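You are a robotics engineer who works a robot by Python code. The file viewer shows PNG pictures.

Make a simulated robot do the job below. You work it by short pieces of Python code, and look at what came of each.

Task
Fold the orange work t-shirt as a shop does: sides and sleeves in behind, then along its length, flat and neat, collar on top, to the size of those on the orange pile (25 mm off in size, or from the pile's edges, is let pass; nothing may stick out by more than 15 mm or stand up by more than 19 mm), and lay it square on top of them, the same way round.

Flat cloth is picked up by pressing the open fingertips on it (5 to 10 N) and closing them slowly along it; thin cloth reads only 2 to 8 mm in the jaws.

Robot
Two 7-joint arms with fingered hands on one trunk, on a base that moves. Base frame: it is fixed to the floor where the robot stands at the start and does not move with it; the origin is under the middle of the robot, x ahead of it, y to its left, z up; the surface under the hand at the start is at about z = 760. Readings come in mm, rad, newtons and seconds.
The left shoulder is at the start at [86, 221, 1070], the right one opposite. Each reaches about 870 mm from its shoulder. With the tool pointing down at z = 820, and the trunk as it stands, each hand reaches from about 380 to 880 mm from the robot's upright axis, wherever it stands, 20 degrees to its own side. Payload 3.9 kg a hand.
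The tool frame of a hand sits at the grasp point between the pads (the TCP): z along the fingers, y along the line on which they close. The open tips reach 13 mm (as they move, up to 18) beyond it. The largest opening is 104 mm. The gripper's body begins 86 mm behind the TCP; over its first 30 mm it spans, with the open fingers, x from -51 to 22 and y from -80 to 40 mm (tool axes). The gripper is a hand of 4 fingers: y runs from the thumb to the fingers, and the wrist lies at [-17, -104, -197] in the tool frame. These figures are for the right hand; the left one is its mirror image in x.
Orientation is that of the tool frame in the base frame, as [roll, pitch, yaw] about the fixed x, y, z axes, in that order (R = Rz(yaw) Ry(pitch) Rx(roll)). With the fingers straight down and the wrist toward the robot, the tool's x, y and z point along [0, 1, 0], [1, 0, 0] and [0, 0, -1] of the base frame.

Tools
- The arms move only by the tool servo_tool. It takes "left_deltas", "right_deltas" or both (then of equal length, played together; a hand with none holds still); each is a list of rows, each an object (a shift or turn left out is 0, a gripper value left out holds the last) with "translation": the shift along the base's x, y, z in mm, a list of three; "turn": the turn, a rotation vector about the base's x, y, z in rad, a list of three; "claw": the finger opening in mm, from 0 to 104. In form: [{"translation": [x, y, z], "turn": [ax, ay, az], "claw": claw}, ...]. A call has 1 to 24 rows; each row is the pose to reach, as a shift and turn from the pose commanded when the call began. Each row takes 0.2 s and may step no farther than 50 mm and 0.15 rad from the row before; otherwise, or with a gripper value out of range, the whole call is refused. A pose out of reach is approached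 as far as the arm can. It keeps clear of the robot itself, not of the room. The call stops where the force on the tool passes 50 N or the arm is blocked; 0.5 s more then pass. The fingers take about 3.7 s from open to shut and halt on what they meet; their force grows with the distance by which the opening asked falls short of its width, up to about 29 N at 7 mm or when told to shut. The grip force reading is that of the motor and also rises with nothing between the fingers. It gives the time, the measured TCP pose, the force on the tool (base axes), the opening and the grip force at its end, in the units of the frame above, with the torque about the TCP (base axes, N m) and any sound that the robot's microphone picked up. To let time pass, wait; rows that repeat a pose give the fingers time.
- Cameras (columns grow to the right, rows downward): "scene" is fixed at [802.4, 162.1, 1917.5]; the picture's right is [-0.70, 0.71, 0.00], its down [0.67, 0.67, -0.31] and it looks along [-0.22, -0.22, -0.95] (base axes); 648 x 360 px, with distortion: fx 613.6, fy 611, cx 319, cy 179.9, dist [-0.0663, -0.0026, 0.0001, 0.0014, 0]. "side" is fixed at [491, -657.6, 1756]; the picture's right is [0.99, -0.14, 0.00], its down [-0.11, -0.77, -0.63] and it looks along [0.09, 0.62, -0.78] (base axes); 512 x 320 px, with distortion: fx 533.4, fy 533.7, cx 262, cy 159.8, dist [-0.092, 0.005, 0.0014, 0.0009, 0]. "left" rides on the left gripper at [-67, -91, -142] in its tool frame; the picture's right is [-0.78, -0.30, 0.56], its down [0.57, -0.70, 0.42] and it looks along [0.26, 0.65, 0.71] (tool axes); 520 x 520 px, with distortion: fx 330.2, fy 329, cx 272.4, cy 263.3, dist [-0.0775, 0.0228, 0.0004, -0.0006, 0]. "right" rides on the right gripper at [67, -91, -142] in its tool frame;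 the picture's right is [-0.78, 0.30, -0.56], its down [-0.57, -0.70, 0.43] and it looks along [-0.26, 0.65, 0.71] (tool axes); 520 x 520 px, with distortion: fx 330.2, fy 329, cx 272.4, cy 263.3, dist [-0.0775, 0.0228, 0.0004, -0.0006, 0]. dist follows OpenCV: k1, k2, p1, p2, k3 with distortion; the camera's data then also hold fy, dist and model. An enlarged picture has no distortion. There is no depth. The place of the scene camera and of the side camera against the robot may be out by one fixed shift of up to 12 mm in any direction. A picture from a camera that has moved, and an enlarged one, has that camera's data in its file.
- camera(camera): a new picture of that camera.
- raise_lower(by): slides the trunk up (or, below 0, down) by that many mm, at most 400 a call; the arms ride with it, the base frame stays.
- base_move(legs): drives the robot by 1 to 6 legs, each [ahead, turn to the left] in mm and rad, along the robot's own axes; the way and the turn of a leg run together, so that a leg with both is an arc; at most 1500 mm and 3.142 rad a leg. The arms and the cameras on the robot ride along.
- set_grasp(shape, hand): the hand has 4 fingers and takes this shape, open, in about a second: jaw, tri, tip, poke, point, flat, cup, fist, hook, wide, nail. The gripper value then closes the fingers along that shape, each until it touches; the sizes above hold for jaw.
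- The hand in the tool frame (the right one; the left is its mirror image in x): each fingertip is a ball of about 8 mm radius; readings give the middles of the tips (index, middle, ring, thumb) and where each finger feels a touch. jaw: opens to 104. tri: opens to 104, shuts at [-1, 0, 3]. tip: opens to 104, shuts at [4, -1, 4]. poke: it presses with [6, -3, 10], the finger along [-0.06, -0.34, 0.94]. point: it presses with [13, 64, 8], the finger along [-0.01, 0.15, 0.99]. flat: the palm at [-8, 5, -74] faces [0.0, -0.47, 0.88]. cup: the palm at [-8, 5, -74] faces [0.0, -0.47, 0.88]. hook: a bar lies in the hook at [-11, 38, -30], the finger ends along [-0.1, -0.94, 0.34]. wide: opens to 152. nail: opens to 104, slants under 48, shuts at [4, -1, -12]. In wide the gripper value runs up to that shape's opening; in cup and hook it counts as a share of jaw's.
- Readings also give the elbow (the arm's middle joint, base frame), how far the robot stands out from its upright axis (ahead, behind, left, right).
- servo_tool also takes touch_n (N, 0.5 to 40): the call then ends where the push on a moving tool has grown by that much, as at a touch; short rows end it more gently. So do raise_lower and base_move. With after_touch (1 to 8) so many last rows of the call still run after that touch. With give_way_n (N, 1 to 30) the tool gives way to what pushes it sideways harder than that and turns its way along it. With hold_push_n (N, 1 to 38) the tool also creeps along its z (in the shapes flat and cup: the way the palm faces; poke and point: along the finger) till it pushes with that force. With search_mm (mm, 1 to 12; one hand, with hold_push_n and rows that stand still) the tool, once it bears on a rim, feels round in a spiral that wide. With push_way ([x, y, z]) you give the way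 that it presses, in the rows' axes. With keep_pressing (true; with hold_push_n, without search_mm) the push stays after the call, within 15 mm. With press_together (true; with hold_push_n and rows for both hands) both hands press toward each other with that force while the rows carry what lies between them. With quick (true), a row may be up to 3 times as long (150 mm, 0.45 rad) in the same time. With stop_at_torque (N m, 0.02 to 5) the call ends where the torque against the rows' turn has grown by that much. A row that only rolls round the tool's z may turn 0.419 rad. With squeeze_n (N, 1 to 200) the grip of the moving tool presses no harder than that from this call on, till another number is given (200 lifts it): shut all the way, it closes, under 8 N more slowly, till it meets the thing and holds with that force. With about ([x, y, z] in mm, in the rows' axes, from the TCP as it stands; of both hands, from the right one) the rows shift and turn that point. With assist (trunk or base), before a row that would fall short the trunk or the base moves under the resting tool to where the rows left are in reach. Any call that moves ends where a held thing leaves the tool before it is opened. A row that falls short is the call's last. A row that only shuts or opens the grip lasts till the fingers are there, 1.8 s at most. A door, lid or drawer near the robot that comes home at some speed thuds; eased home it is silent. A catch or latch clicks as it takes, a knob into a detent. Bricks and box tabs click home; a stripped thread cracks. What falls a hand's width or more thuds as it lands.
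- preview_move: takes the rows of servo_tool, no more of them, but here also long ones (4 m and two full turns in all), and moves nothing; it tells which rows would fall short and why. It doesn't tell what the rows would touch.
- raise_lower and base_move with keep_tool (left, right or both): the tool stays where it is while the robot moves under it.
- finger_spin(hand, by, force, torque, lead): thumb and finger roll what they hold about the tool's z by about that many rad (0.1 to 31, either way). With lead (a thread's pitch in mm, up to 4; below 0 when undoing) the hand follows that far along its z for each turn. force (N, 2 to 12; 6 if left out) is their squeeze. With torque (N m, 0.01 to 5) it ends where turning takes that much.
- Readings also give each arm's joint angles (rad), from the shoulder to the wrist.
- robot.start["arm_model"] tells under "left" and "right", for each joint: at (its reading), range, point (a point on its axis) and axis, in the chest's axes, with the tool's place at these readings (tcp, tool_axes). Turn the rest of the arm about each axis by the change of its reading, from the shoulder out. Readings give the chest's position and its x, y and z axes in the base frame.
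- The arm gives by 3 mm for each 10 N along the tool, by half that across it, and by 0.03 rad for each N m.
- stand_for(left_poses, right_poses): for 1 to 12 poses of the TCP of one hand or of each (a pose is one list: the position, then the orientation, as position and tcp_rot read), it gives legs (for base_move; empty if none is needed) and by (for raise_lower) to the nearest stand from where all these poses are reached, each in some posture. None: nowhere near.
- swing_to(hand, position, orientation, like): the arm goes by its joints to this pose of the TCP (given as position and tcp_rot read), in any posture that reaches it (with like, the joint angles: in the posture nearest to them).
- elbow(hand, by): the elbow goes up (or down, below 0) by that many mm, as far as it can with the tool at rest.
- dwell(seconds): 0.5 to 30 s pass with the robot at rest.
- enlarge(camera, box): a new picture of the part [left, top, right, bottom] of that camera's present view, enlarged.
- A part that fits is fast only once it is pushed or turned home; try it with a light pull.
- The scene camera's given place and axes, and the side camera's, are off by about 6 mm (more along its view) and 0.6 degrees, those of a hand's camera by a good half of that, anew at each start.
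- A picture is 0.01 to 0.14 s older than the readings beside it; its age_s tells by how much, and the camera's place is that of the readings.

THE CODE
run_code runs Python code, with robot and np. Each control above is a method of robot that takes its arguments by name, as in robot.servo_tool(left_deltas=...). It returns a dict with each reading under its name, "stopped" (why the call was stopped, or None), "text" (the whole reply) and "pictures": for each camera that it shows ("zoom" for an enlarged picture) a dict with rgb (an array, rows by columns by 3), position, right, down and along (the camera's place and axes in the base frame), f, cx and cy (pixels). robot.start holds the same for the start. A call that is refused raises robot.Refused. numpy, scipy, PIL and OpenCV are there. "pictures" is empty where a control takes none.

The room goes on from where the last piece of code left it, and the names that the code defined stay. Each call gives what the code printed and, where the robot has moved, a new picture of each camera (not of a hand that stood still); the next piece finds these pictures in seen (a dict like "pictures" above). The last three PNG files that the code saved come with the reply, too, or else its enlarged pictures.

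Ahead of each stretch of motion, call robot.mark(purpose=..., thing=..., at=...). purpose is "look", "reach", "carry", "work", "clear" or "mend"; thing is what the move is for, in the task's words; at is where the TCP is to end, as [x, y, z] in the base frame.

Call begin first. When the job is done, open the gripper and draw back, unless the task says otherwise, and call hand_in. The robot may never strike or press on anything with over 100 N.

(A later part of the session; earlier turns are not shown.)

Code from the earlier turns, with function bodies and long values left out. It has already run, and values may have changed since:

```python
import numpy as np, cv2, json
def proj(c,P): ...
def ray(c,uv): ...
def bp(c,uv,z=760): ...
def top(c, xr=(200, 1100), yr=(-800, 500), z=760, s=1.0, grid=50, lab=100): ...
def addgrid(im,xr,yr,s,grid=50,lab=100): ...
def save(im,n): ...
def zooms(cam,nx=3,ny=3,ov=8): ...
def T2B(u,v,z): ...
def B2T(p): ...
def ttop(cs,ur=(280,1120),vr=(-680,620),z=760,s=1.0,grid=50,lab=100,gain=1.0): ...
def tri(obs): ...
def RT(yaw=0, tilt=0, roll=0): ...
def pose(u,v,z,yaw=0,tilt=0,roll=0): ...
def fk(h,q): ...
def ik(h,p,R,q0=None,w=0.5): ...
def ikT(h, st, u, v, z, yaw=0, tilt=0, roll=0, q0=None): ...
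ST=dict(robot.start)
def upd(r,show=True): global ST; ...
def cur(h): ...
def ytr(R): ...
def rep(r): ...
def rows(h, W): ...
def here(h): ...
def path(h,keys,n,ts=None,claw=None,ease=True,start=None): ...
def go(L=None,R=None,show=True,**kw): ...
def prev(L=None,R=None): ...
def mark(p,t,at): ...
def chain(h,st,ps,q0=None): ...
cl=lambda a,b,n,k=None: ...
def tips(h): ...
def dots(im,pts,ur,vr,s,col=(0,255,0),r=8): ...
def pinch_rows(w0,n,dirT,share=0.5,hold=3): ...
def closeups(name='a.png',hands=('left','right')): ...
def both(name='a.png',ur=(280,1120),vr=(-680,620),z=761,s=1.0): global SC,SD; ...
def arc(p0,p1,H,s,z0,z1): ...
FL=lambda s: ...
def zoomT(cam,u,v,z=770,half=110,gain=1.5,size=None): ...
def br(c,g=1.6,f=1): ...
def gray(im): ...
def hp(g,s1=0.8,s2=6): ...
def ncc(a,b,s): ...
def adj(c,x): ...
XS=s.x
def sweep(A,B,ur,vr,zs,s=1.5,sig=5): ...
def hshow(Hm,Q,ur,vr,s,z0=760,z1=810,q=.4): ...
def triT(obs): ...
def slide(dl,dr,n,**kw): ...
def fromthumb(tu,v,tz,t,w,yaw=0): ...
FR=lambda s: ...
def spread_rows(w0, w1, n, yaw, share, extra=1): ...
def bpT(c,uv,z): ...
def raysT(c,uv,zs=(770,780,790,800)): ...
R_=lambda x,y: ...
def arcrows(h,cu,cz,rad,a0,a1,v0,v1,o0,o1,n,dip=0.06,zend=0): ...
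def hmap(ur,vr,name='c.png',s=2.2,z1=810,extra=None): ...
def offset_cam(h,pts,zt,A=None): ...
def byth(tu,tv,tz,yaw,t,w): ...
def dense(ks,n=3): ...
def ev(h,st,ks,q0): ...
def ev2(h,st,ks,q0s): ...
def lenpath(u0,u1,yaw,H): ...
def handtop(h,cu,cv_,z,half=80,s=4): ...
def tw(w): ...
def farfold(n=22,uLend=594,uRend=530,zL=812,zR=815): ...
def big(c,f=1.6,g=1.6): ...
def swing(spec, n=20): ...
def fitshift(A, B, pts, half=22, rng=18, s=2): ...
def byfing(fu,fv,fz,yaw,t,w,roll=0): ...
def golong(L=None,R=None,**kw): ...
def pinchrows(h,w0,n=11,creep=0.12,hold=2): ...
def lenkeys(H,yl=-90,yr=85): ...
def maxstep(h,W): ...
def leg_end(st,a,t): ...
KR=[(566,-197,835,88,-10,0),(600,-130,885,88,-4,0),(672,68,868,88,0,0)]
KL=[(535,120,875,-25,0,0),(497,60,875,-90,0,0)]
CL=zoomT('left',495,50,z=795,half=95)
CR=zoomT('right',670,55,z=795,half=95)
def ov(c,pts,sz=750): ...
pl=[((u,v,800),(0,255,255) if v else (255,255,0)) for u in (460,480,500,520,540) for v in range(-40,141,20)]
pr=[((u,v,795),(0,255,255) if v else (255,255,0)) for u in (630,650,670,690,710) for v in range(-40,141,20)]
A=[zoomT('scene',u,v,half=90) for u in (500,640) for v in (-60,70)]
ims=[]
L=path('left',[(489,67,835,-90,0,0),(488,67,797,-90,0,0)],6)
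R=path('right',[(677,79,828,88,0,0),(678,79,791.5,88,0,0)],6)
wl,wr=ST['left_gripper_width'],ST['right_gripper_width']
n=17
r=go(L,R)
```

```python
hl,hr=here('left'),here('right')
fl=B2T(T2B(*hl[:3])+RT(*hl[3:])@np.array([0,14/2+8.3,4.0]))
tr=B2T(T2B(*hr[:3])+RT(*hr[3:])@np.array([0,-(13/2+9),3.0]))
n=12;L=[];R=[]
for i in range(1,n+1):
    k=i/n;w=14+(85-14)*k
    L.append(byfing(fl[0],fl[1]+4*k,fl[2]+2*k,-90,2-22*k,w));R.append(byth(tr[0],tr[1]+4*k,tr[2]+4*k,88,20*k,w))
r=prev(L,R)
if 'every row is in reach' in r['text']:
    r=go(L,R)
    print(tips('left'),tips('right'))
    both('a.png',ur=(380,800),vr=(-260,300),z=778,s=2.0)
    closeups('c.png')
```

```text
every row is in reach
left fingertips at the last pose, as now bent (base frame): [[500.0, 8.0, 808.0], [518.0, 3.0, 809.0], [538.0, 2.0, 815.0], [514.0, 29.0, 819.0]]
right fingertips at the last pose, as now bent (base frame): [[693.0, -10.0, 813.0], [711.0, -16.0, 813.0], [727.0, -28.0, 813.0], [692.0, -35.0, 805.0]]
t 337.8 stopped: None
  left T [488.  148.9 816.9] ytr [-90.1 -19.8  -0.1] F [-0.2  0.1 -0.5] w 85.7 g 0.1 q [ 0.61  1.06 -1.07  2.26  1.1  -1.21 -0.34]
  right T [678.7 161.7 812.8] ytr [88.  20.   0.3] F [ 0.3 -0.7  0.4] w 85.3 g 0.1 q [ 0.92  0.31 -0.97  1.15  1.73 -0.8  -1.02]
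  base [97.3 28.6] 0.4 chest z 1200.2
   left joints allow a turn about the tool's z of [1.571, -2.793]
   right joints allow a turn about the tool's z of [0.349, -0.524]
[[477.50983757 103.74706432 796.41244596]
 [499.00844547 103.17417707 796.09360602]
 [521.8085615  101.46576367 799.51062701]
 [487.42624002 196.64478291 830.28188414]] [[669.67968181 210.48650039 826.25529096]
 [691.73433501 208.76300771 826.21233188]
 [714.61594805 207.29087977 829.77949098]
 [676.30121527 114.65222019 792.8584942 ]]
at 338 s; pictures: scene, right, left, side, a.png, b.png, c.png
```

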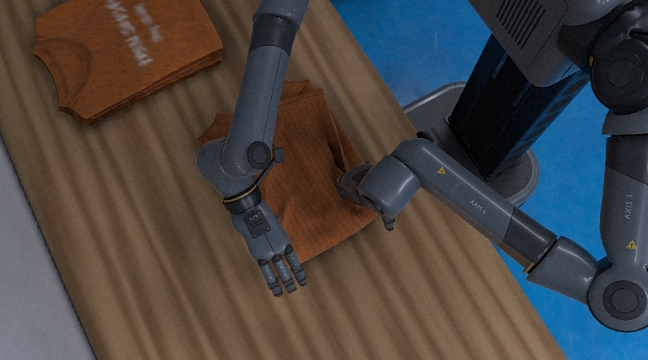

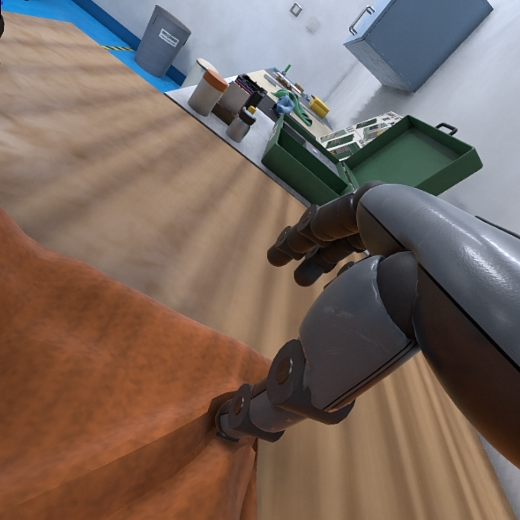

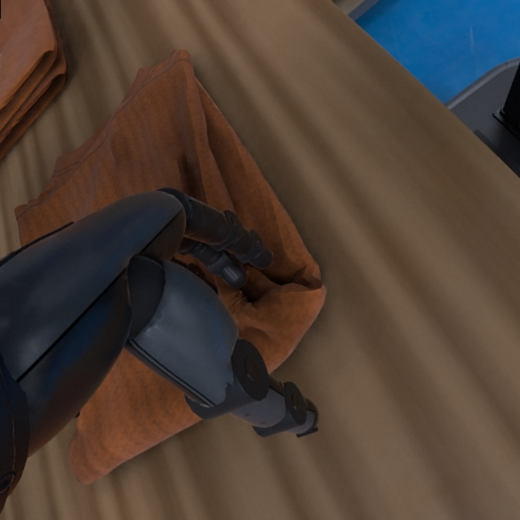

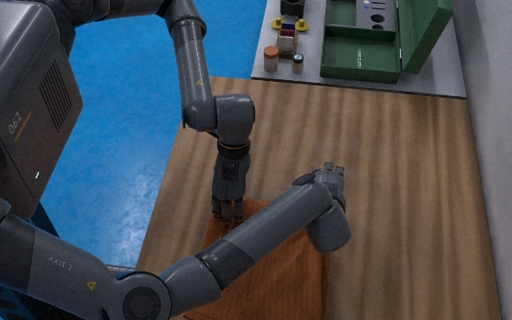

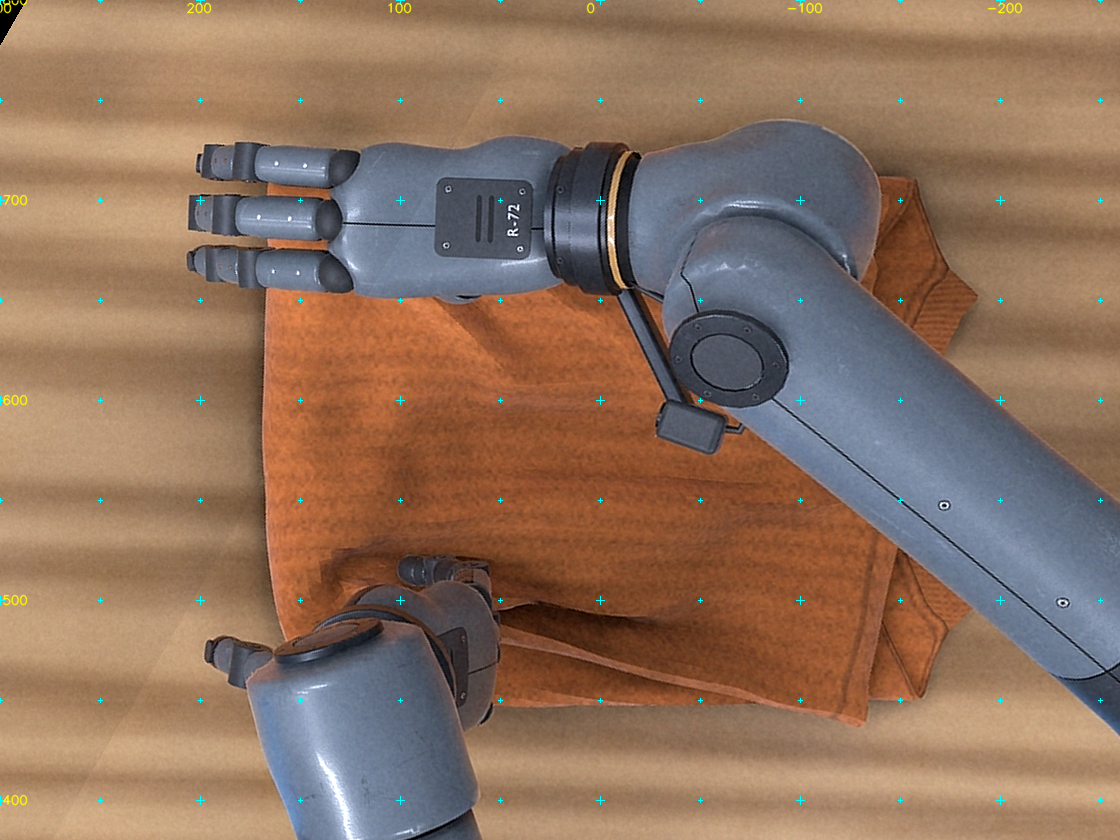

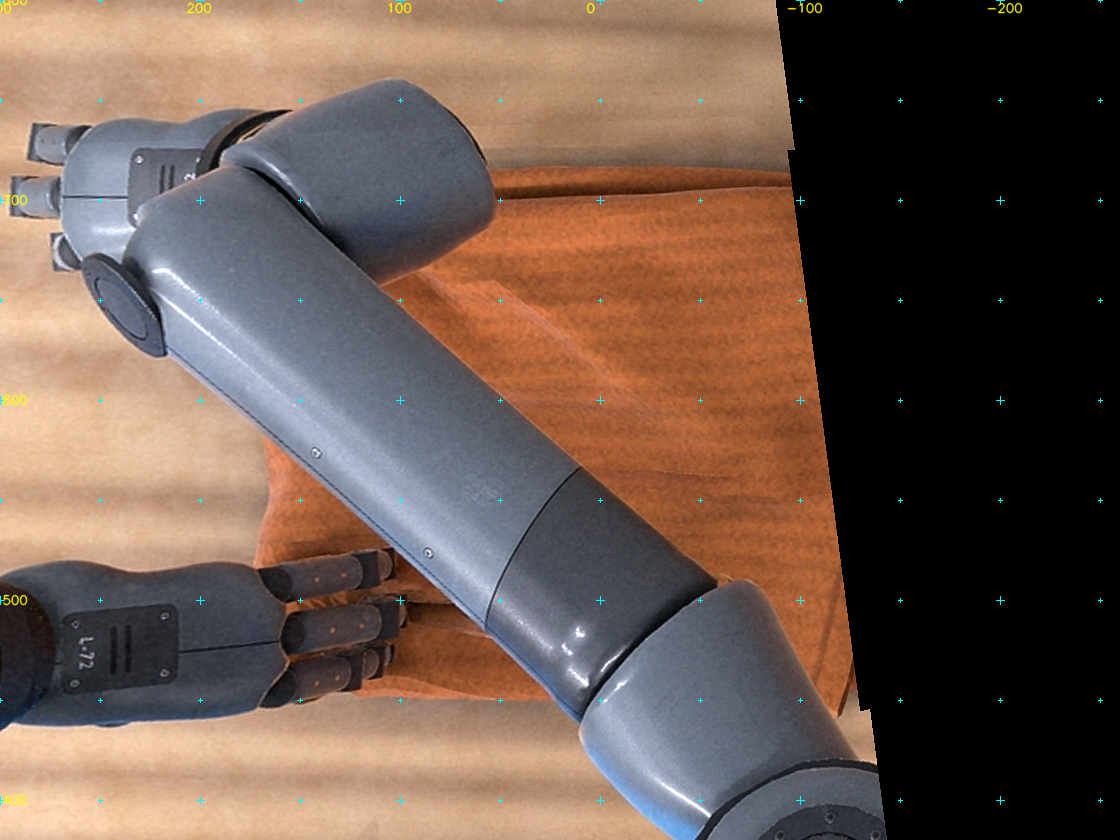

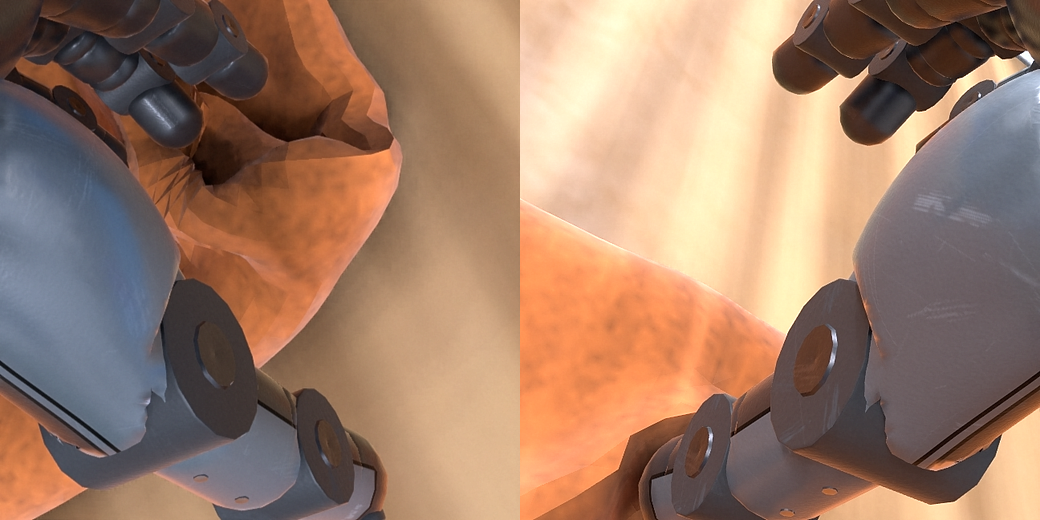

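```python
KL=[byfing(478,130,795,-90,-20,85),byfing(468,156,797,-90,-20,85)]
KR=[byth(683,121,797,88,20,85),byth(686,123,825,88,15,85)]
L=path('left',KL,7);R=path('right',KR,7)
r=prev(L,R)
if 'every row is in reach' in r['text']:
    r=go(L,R)
    both('a.png',ur=(380,800),vr=(-260,300),z=778,s=2.0)
    closeups('c.png')
```

```text
every row is in reach
left fingertips at the last pose, as now bent (base frame): [[482.0, 30.0, 797.0], [503.0, 24.0, 797.0], [525.0, 17.0, 800.0], [518.0, 118.0, 833.0]]
right fingertips at the last pose, as now bent (base frame): [[713.0, 35.0, 850.0], [734.0, 29.0, 850.0], [755.0, 21.0, 854.0], [694.0, -62.0, 825.0]]
t 339.6 stopped: None
  left T [467.7 202.3 817.5] ytr [-90.  -20.2   0.2] F [ 0.1 -0.2 -0.8] w 86.4 g 0.0 q [ 0.51  1.26 -1.02  2.36  1.14 -1.13 -0.42]
  right T [687.8 172.2 841.3] ytr [88.1 15.2  0. ] F [ 0.  -0.4  0.2] w 86.0 g 0.0 q [ 1.01  0.3  -1.01  1.16  1.66 -0.83 -0.87]
  base [97.3 28.6] 0.4 chest z 1200.2
   left joints allow a turn about the tool's z of [3.491, -2.967]
   right joints allow a turn about the tool's z of [1.92, -0.524]
at 341 s; pictures: scene, right, left, side, a.png, b.png, c.png
```

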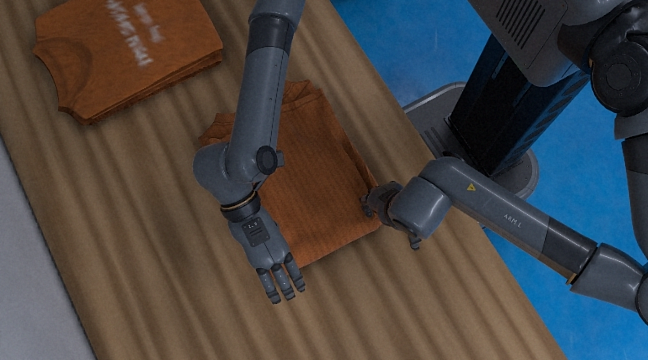

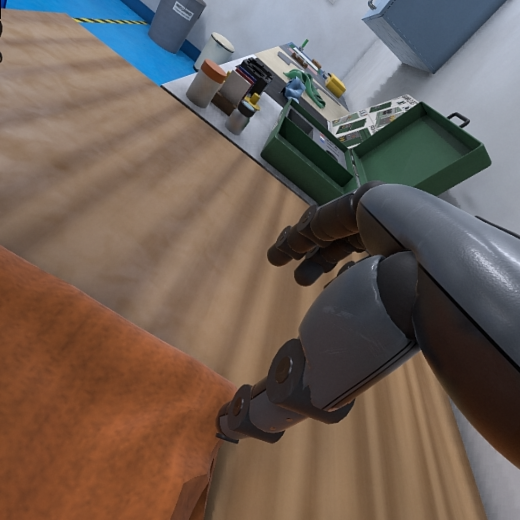

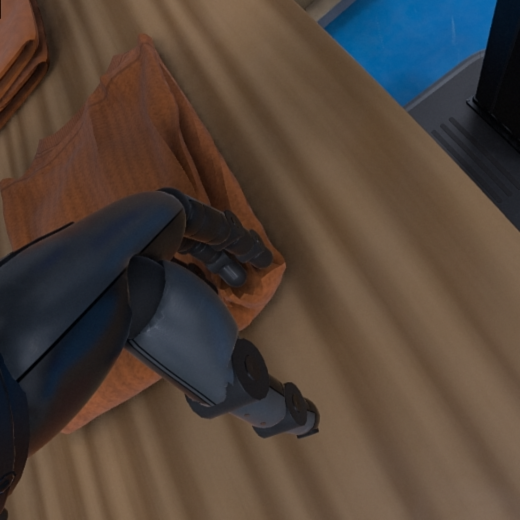

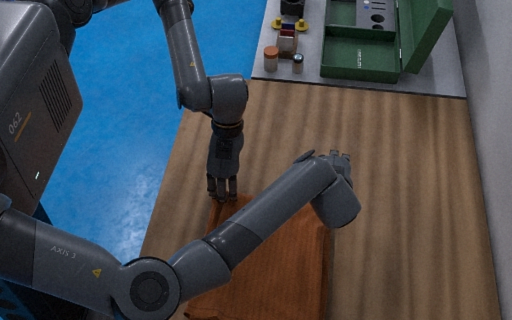

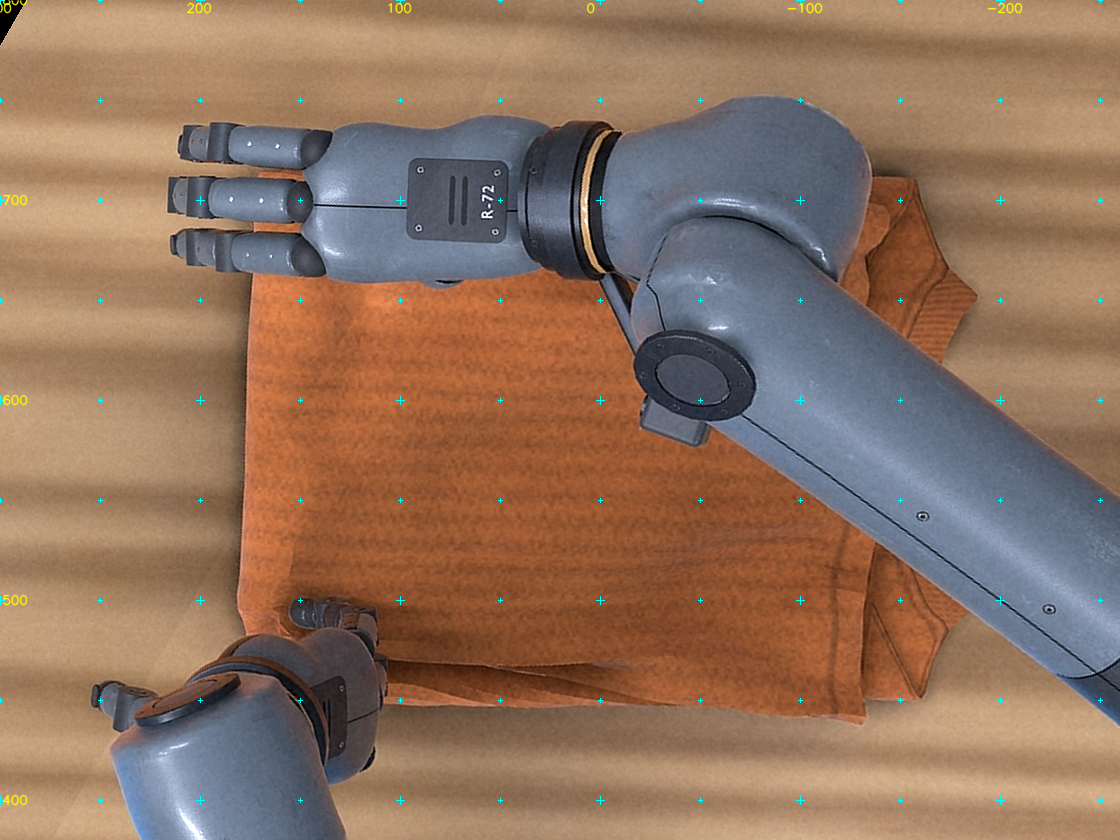

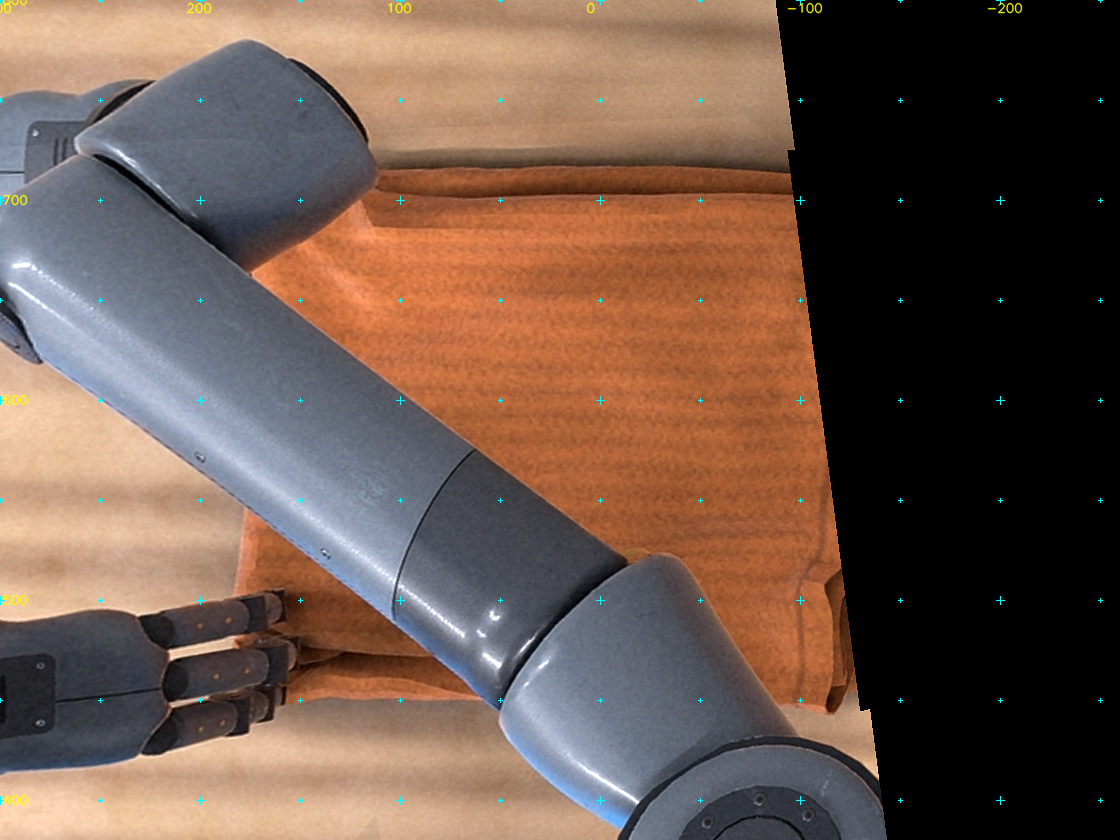

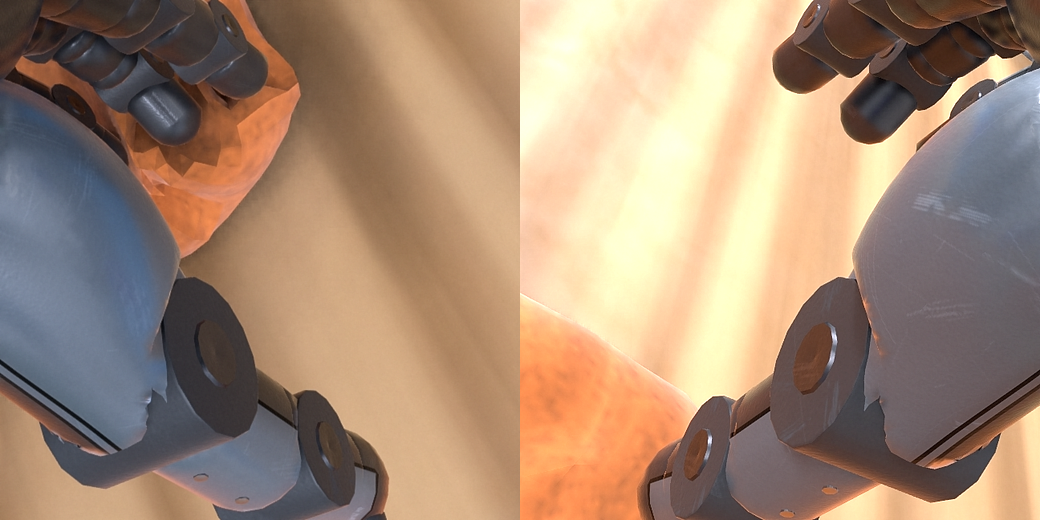

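```python
def rigid(p,c0,c1,ang,k):
    a=np.radians(ang*k);Rm=np.array([[np.cos(a),-np.sin(a)],[np.sin(a),np.cos(a)]])
    c=np.array(c0)+(np.array(c1)-np.array(c0))*k
    q=c+Rm@(np.array(p[:2])-np.array(c0));return (q[0],q[1],p[2],p[3]+ang*k,p[4],p[5])
st=(97.3,28.6,0.4,1200)
pl=(585,120,787,0,1,0);pr=(583,-30,784,35,3,0)
for c1 in((560,-60),(560,-20),(520,-60)):
  for h,p in(('left',pl),('right',pr)):
    o=chain(h,st,dense([here(h),p],8)+[rigid(p,(582,0),c1,-90,k) for k in np.linspace(0,1,10)])
    print(c1,h,[(round(float(x[0]),1),round(float(x[1]),2)) for x in o[8::2]+[o[-1]]],np.round(o[-1][2],2),np.round(o[-1][3][3]),np.round(rigid(p,(582,0),c1,-90,1)))
```

```text
(560, -60) left [(0.0, 0.51), (0.0, 0.55), (0.0, 0.66), (0.0, 0.83), (0.0, 0.9), (0.0, 0.67), (0.0, 0.67)] [ 0.98  0.27 -1.04  1.12  1.44 -0.98 -0.82] [ 430.  263. 1057.] [680. -63. 787. -90.   1.   0.]
(560, -60) right [(0.0, 0.49), (0.0, 0.47), (0.0, 0.47), (0.0, 0.52), (0.0, 0.36), (0.0, 0.17), (0.0, 0.17)] [-0.    0.07 -0.81  1.78 -0.66 -1.83  1.63] [ 189. -191.  910.] [530. -61. 784. -55.   3.   0.]
(560, -20) left [(0.0, 0.51), (0.0, 0.54), (0.0, 0.64), (0.0, 0.8), (0.0, 0.98), (0.0, 0.78), (0.0, 0.78)] [ 0.94  0.38 -1.02  1.22  1.47 -0.99 -0.84] [ 425.  297. 1055.] [680. -23. 787. -90.   1.   0.]
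(560, -20) right [(0.0, 0.49), (0.0, 0.47), (0.0, 0.49), (0.0, 0.54), (0.0, 0.33), (0.0, 0.14), (0.0, 0.14)] [ 0.05 -0.02 -0.86  1.68 -0.68 -1.86  1.68] [ 201. -166.  912.] [530. -21. 784. -55.   3.   0.]
(520, -60) left [(0.0, 0.51), (0.0, 0.53), (0.0, 0.62), (0.0, 0.74), (0.0, 0.92), (0.0, 0.78), (0.0, 0.78)] [ 0.91  0.38 -1.1   1.37  1.37 -0.93 -0.66] [ 420.  298. 1048.] [640. -63. 787. -90.   1.   0.]
(520, -60) right [(0.0, 0.49), (0.0, 0.46), (0.0, 0.44), (0.0, 0.47), (0.0, 0.35), (0.0, 0.17), (0.0, 0.17)] [-0.12  0.08 -0.87  1.87 -0.74 -1.84  1.64] [ 153. -195.  910.] [490. -61. 784. -55.   3.   0.]
at 341 s; pictures: none, as the robot has not moved
```

```python
mark('reach','folded orange t-shirt, to turn it',(585,120,850))
KL=[(470,203,848,-88,-17,0),(520,175,868,-50,-7,0),(585,120,850,0,1,0)]
KR=[(660,110,862,78,10,0),(587,-22,850,48,2,0)]
L=path('left',KL,18,ts=np.array([0.17,0.56,1.0]),claw=list(np.linspace(86,98,19)[1:]));R=path('right',KR,18,claw=list(np.linspace(86,94,19)[1:]))
print(maxstep('left',L),maxstep('right',R))
r=prev(L,R)
if 'every row is in reach' in r['text']:
    r=go(L,R)
    both('a.png',ur=(380,800),vr=(-260,300),z=778,s=2.0)
```

```text
(np.float64(13.523759190215376), 0.15455852775765405) (np.float64(15.467908625184256), 0.05322447026124262)
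every row is in reach
left fingertips at the last pose, as now bent (base frame): [[641.0, -63.0, 847.0], [648.0, -42.0, 847.0], [653.0, -20.0, 851.0], [547.0, -26.0, 846.0]]
right fingertips at the last pose, as now bent (base frame): [[596.0, -140.0, 848.0], [608.0, -158.0, 848.0], [620.0, -178.0, 852.0], [517.0, -204.0, 845.0]]
Traceback (most recent call last):
  File "code180", line 8, in <module>
    r=go(L,R)
  File "code8", line 47, in go
    return upd(robot.servo_tool(**a,**kw),show)
               ~~~~~~~~~~~~~~~~^^^^^^^^^^
Refused: row 9 steps farther than a row can; nothing moved
at 341 s; pictures: scene, side
```

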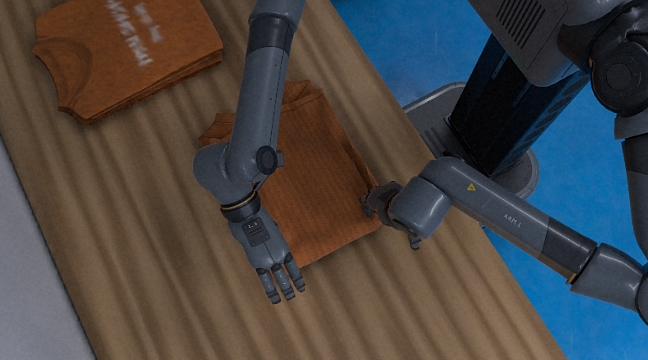

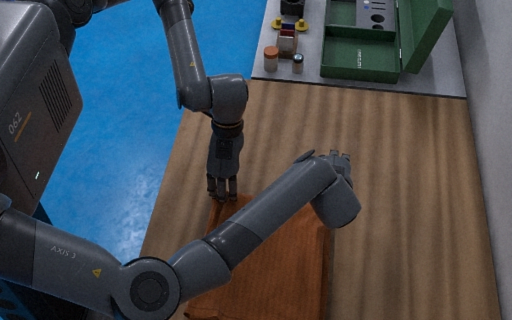

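```python
L=path('left',KL,20,ts=np.array([0.17,0.56,1.0]),claw=list(np.linspace(86,98,21)[1:]));R=path('right',KR,20,claw=list(np.linspace(86,94,21)[1:]))
print(maxstep('left',L),maxstep('right',R))
r=go(L,R)
both('a.png',ur=(380,800),vr=(-260,300),z=778,s=2.0)
```

```text
(np.float64(12.163243636011462), 0.1390222517173738) (np.float64(13.926789367512384), 0.04789343534548665)
t 345.3 stopped: None
  left T [585.3 120.2 849.9] ytr [ 0.   1.  -0.1] F [-0.1  0.4  0.1] w 96.5 g 0.0 q [ 0.37  0.76 -0.96  2.17  0.12 -1.42  1.21]
  right T [586.9 -22.1 849.5] ytr [48.3  1.6 -0.4] F [ 0.4 -0.7  0.1] w 93.2 g 0.0 q [ 0.6   0.98 -1.06  2.15  0.67 -0.88  0.48]
  base [97.3 28.6] 0.4 chest z 1200.2
   left joints allow a turn about the tool's z of [4.363, -0.873]
   right joints allow a turn about the tool's z of [1.222, -3.665]
at 345 s; pictures: scene, right, left, side, a.png, b.png
```

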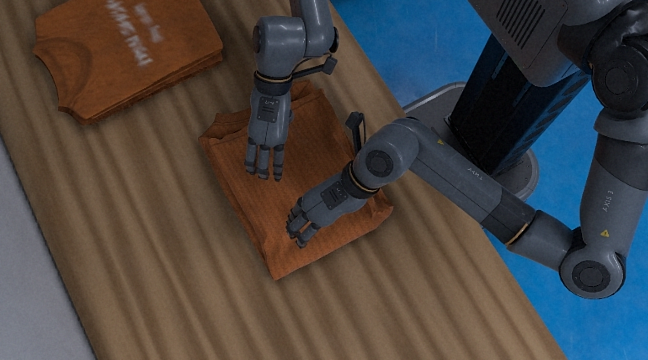

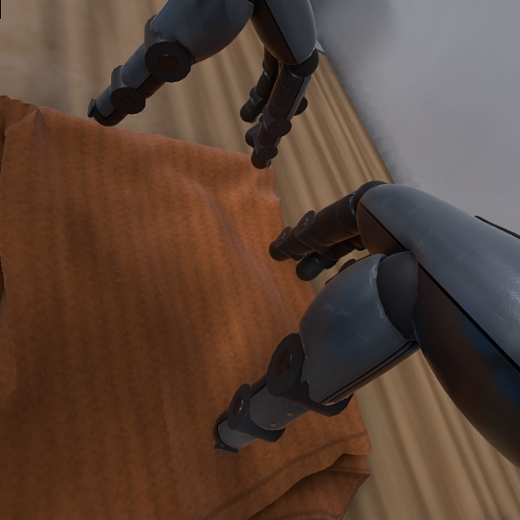

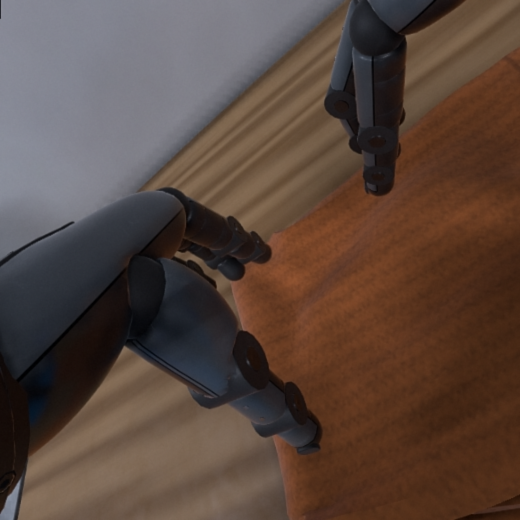

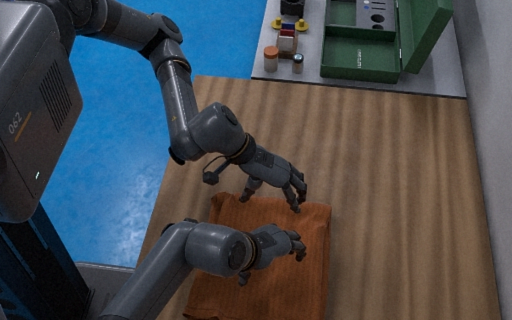

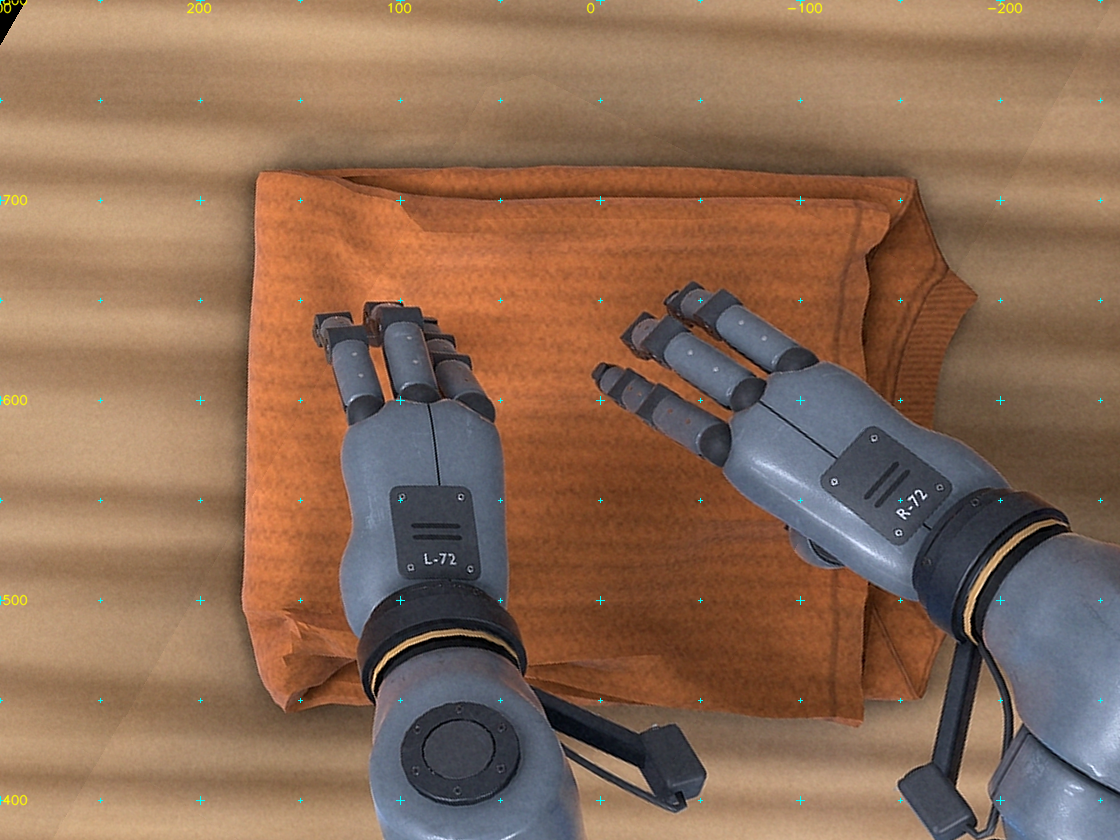

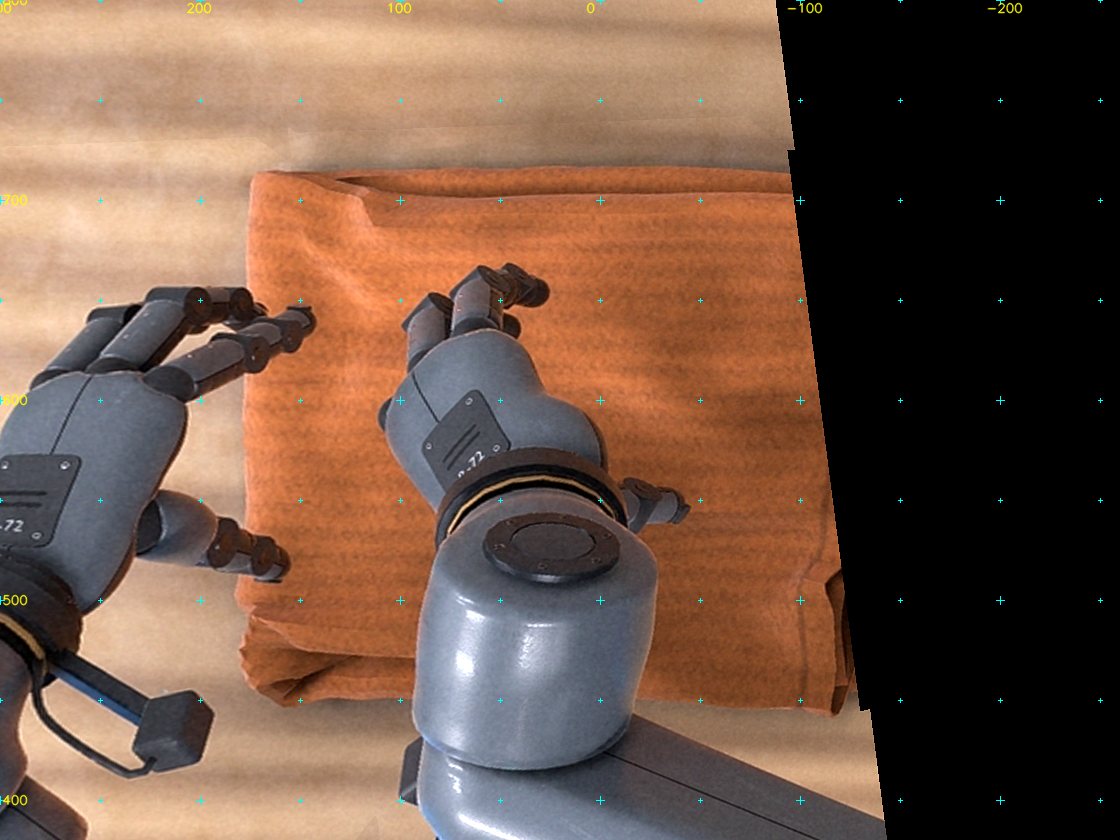

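```python
Hm,Q=hmap((430,740),(-130,200),'c.png',s=2.2,z1=815)
b=zoomT('side',485,125,z=780,half=55)['rgb'];c=zoomT('scene',485,125,z=780,half=65)['rgb']
save(np.clip(np.hstack([cv2.resize(c,(990,550)),cv2.resize(b,(880,550))])*1.7,0,255).astype(np.uint8),'a.png')
b=zoomT('right',490,110,z=780,half=80)['rgb'];print(b.shape)
save(np.clip(cv2.resize(b,None,fx=1.6,fy=1.6)*1.9,0,255).astype(np.uint8),'b.png')
```

```text
(520, 520, 3)
at 345 s; pictures: c.png, a.png, b.png
```

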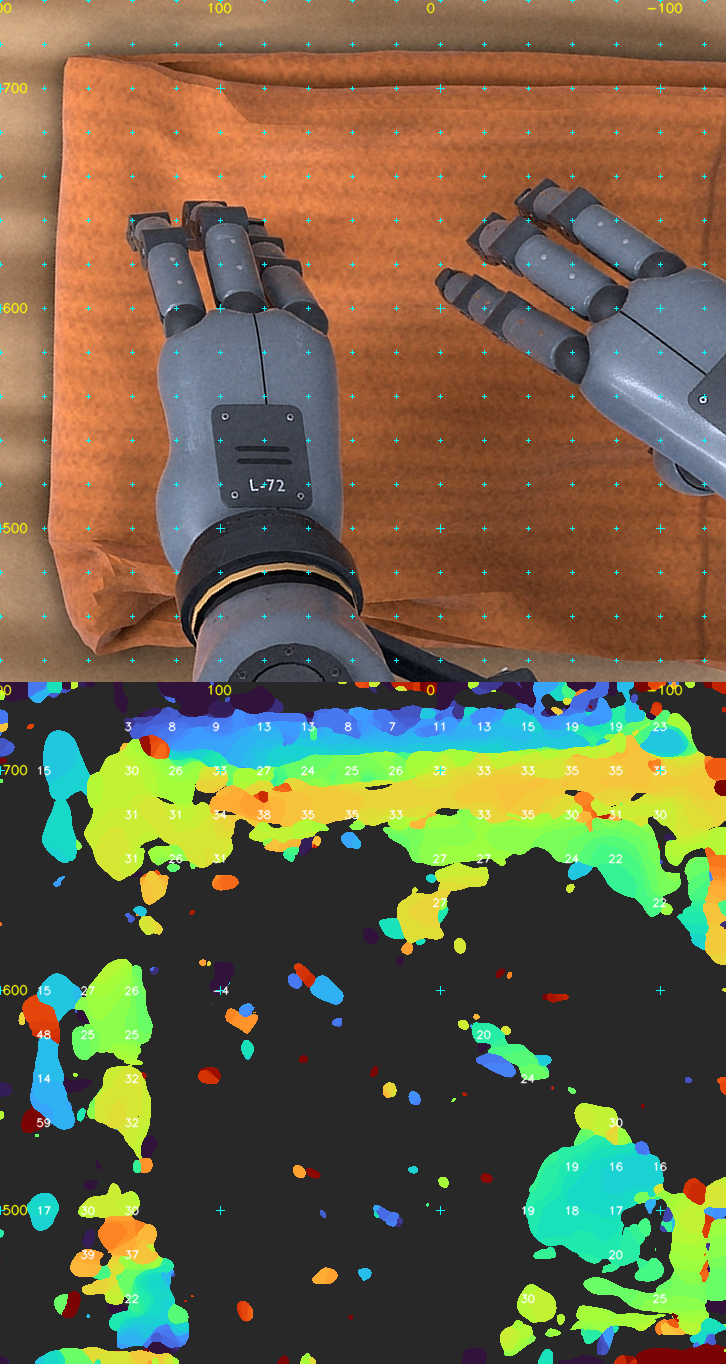

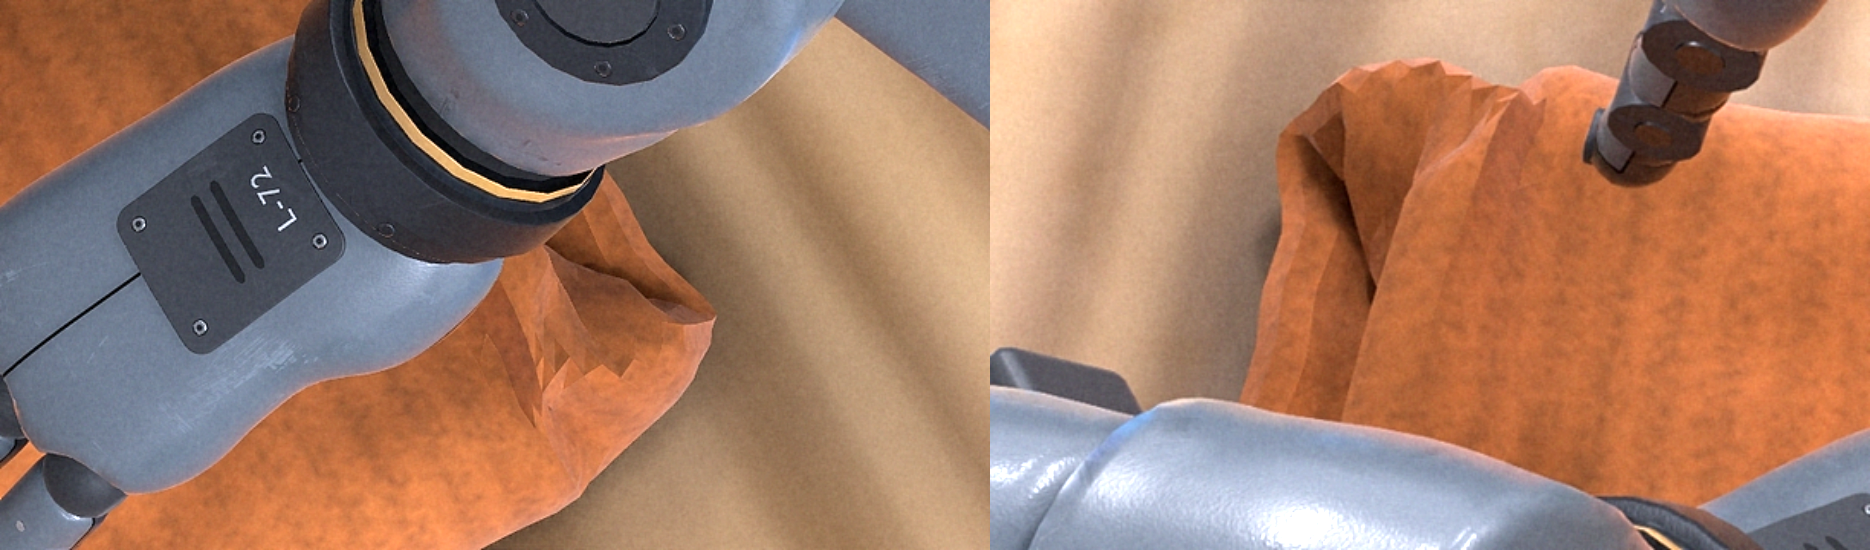

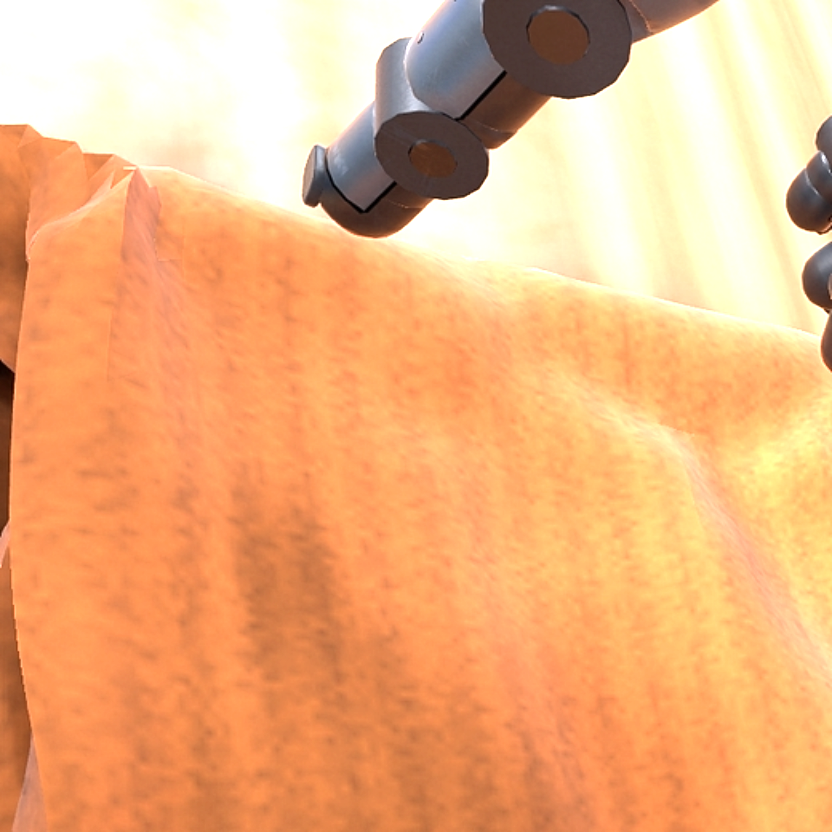

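```python
mark('reach','folded orange t-shirt, to turn it',(585,115,787))
L=path('left',[(585,115,795,0,1,0)],5);R=path('right',[(587,-20,792,48,2.5,0)],5)
go(L,R,show=False)
r=upd(robot.servo_tool(left_deltas=[{}]*7,right_deltas=[{}]*7,hold_push_n=4))
print(tips('left'),tips('right'))
both('a.png',ur=(380,800),vr=(-260,300),z=778,s=2.0);closeups('c.png')
```

```text
t 348.6 stopped: None
  left T [585.  114.7 785.6] ytr [-0.1  1.1 -0.1] F [-0.6  0.8  1.8] w 94.0 g 0.0 q [ 0.34  0.72 -1.04  2.01  0.   -1.27  1.26]
  right T [587.2 -19.7 782.6] ytr [47.8  2.5  0.4] F [ 0.1 -0.9  1.1] w 93.2 g 0.1 q [ 0.51  0.88 -1.12  1.99  0.55 -0.75  0.46]
  base [97.3 28.6] 0.4 chest z 1200.2
   left_mean force [-0.26, 0.19, 0.85]
   right_mean force [-0.04, -0.56, 0.58]
   left joints allow a turn about the tool's z of [4.363, -1.396]
   right joints allow a turn about the tool's z of [1.047, -3.491]
[[640.51638891 102.31671984 782.2127932 ]
 [640.74954515 125.61710648 782.57003393]
 [640.72380043 148.82394008 785.9229746 ]
 [526.70769983 115.1180659  782.65757273]] [[614.5346157   28.70113905 780.74784751]
 [630.65191994  12.52016933 781.93894898]
 [649.19044025  -2.63138953 783.42674228]
 [550.49325502 -61.23646132 776.9752938 ]]
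at 349 s; pictures: scene, right, left, side, a.png, b.png, c.png
```

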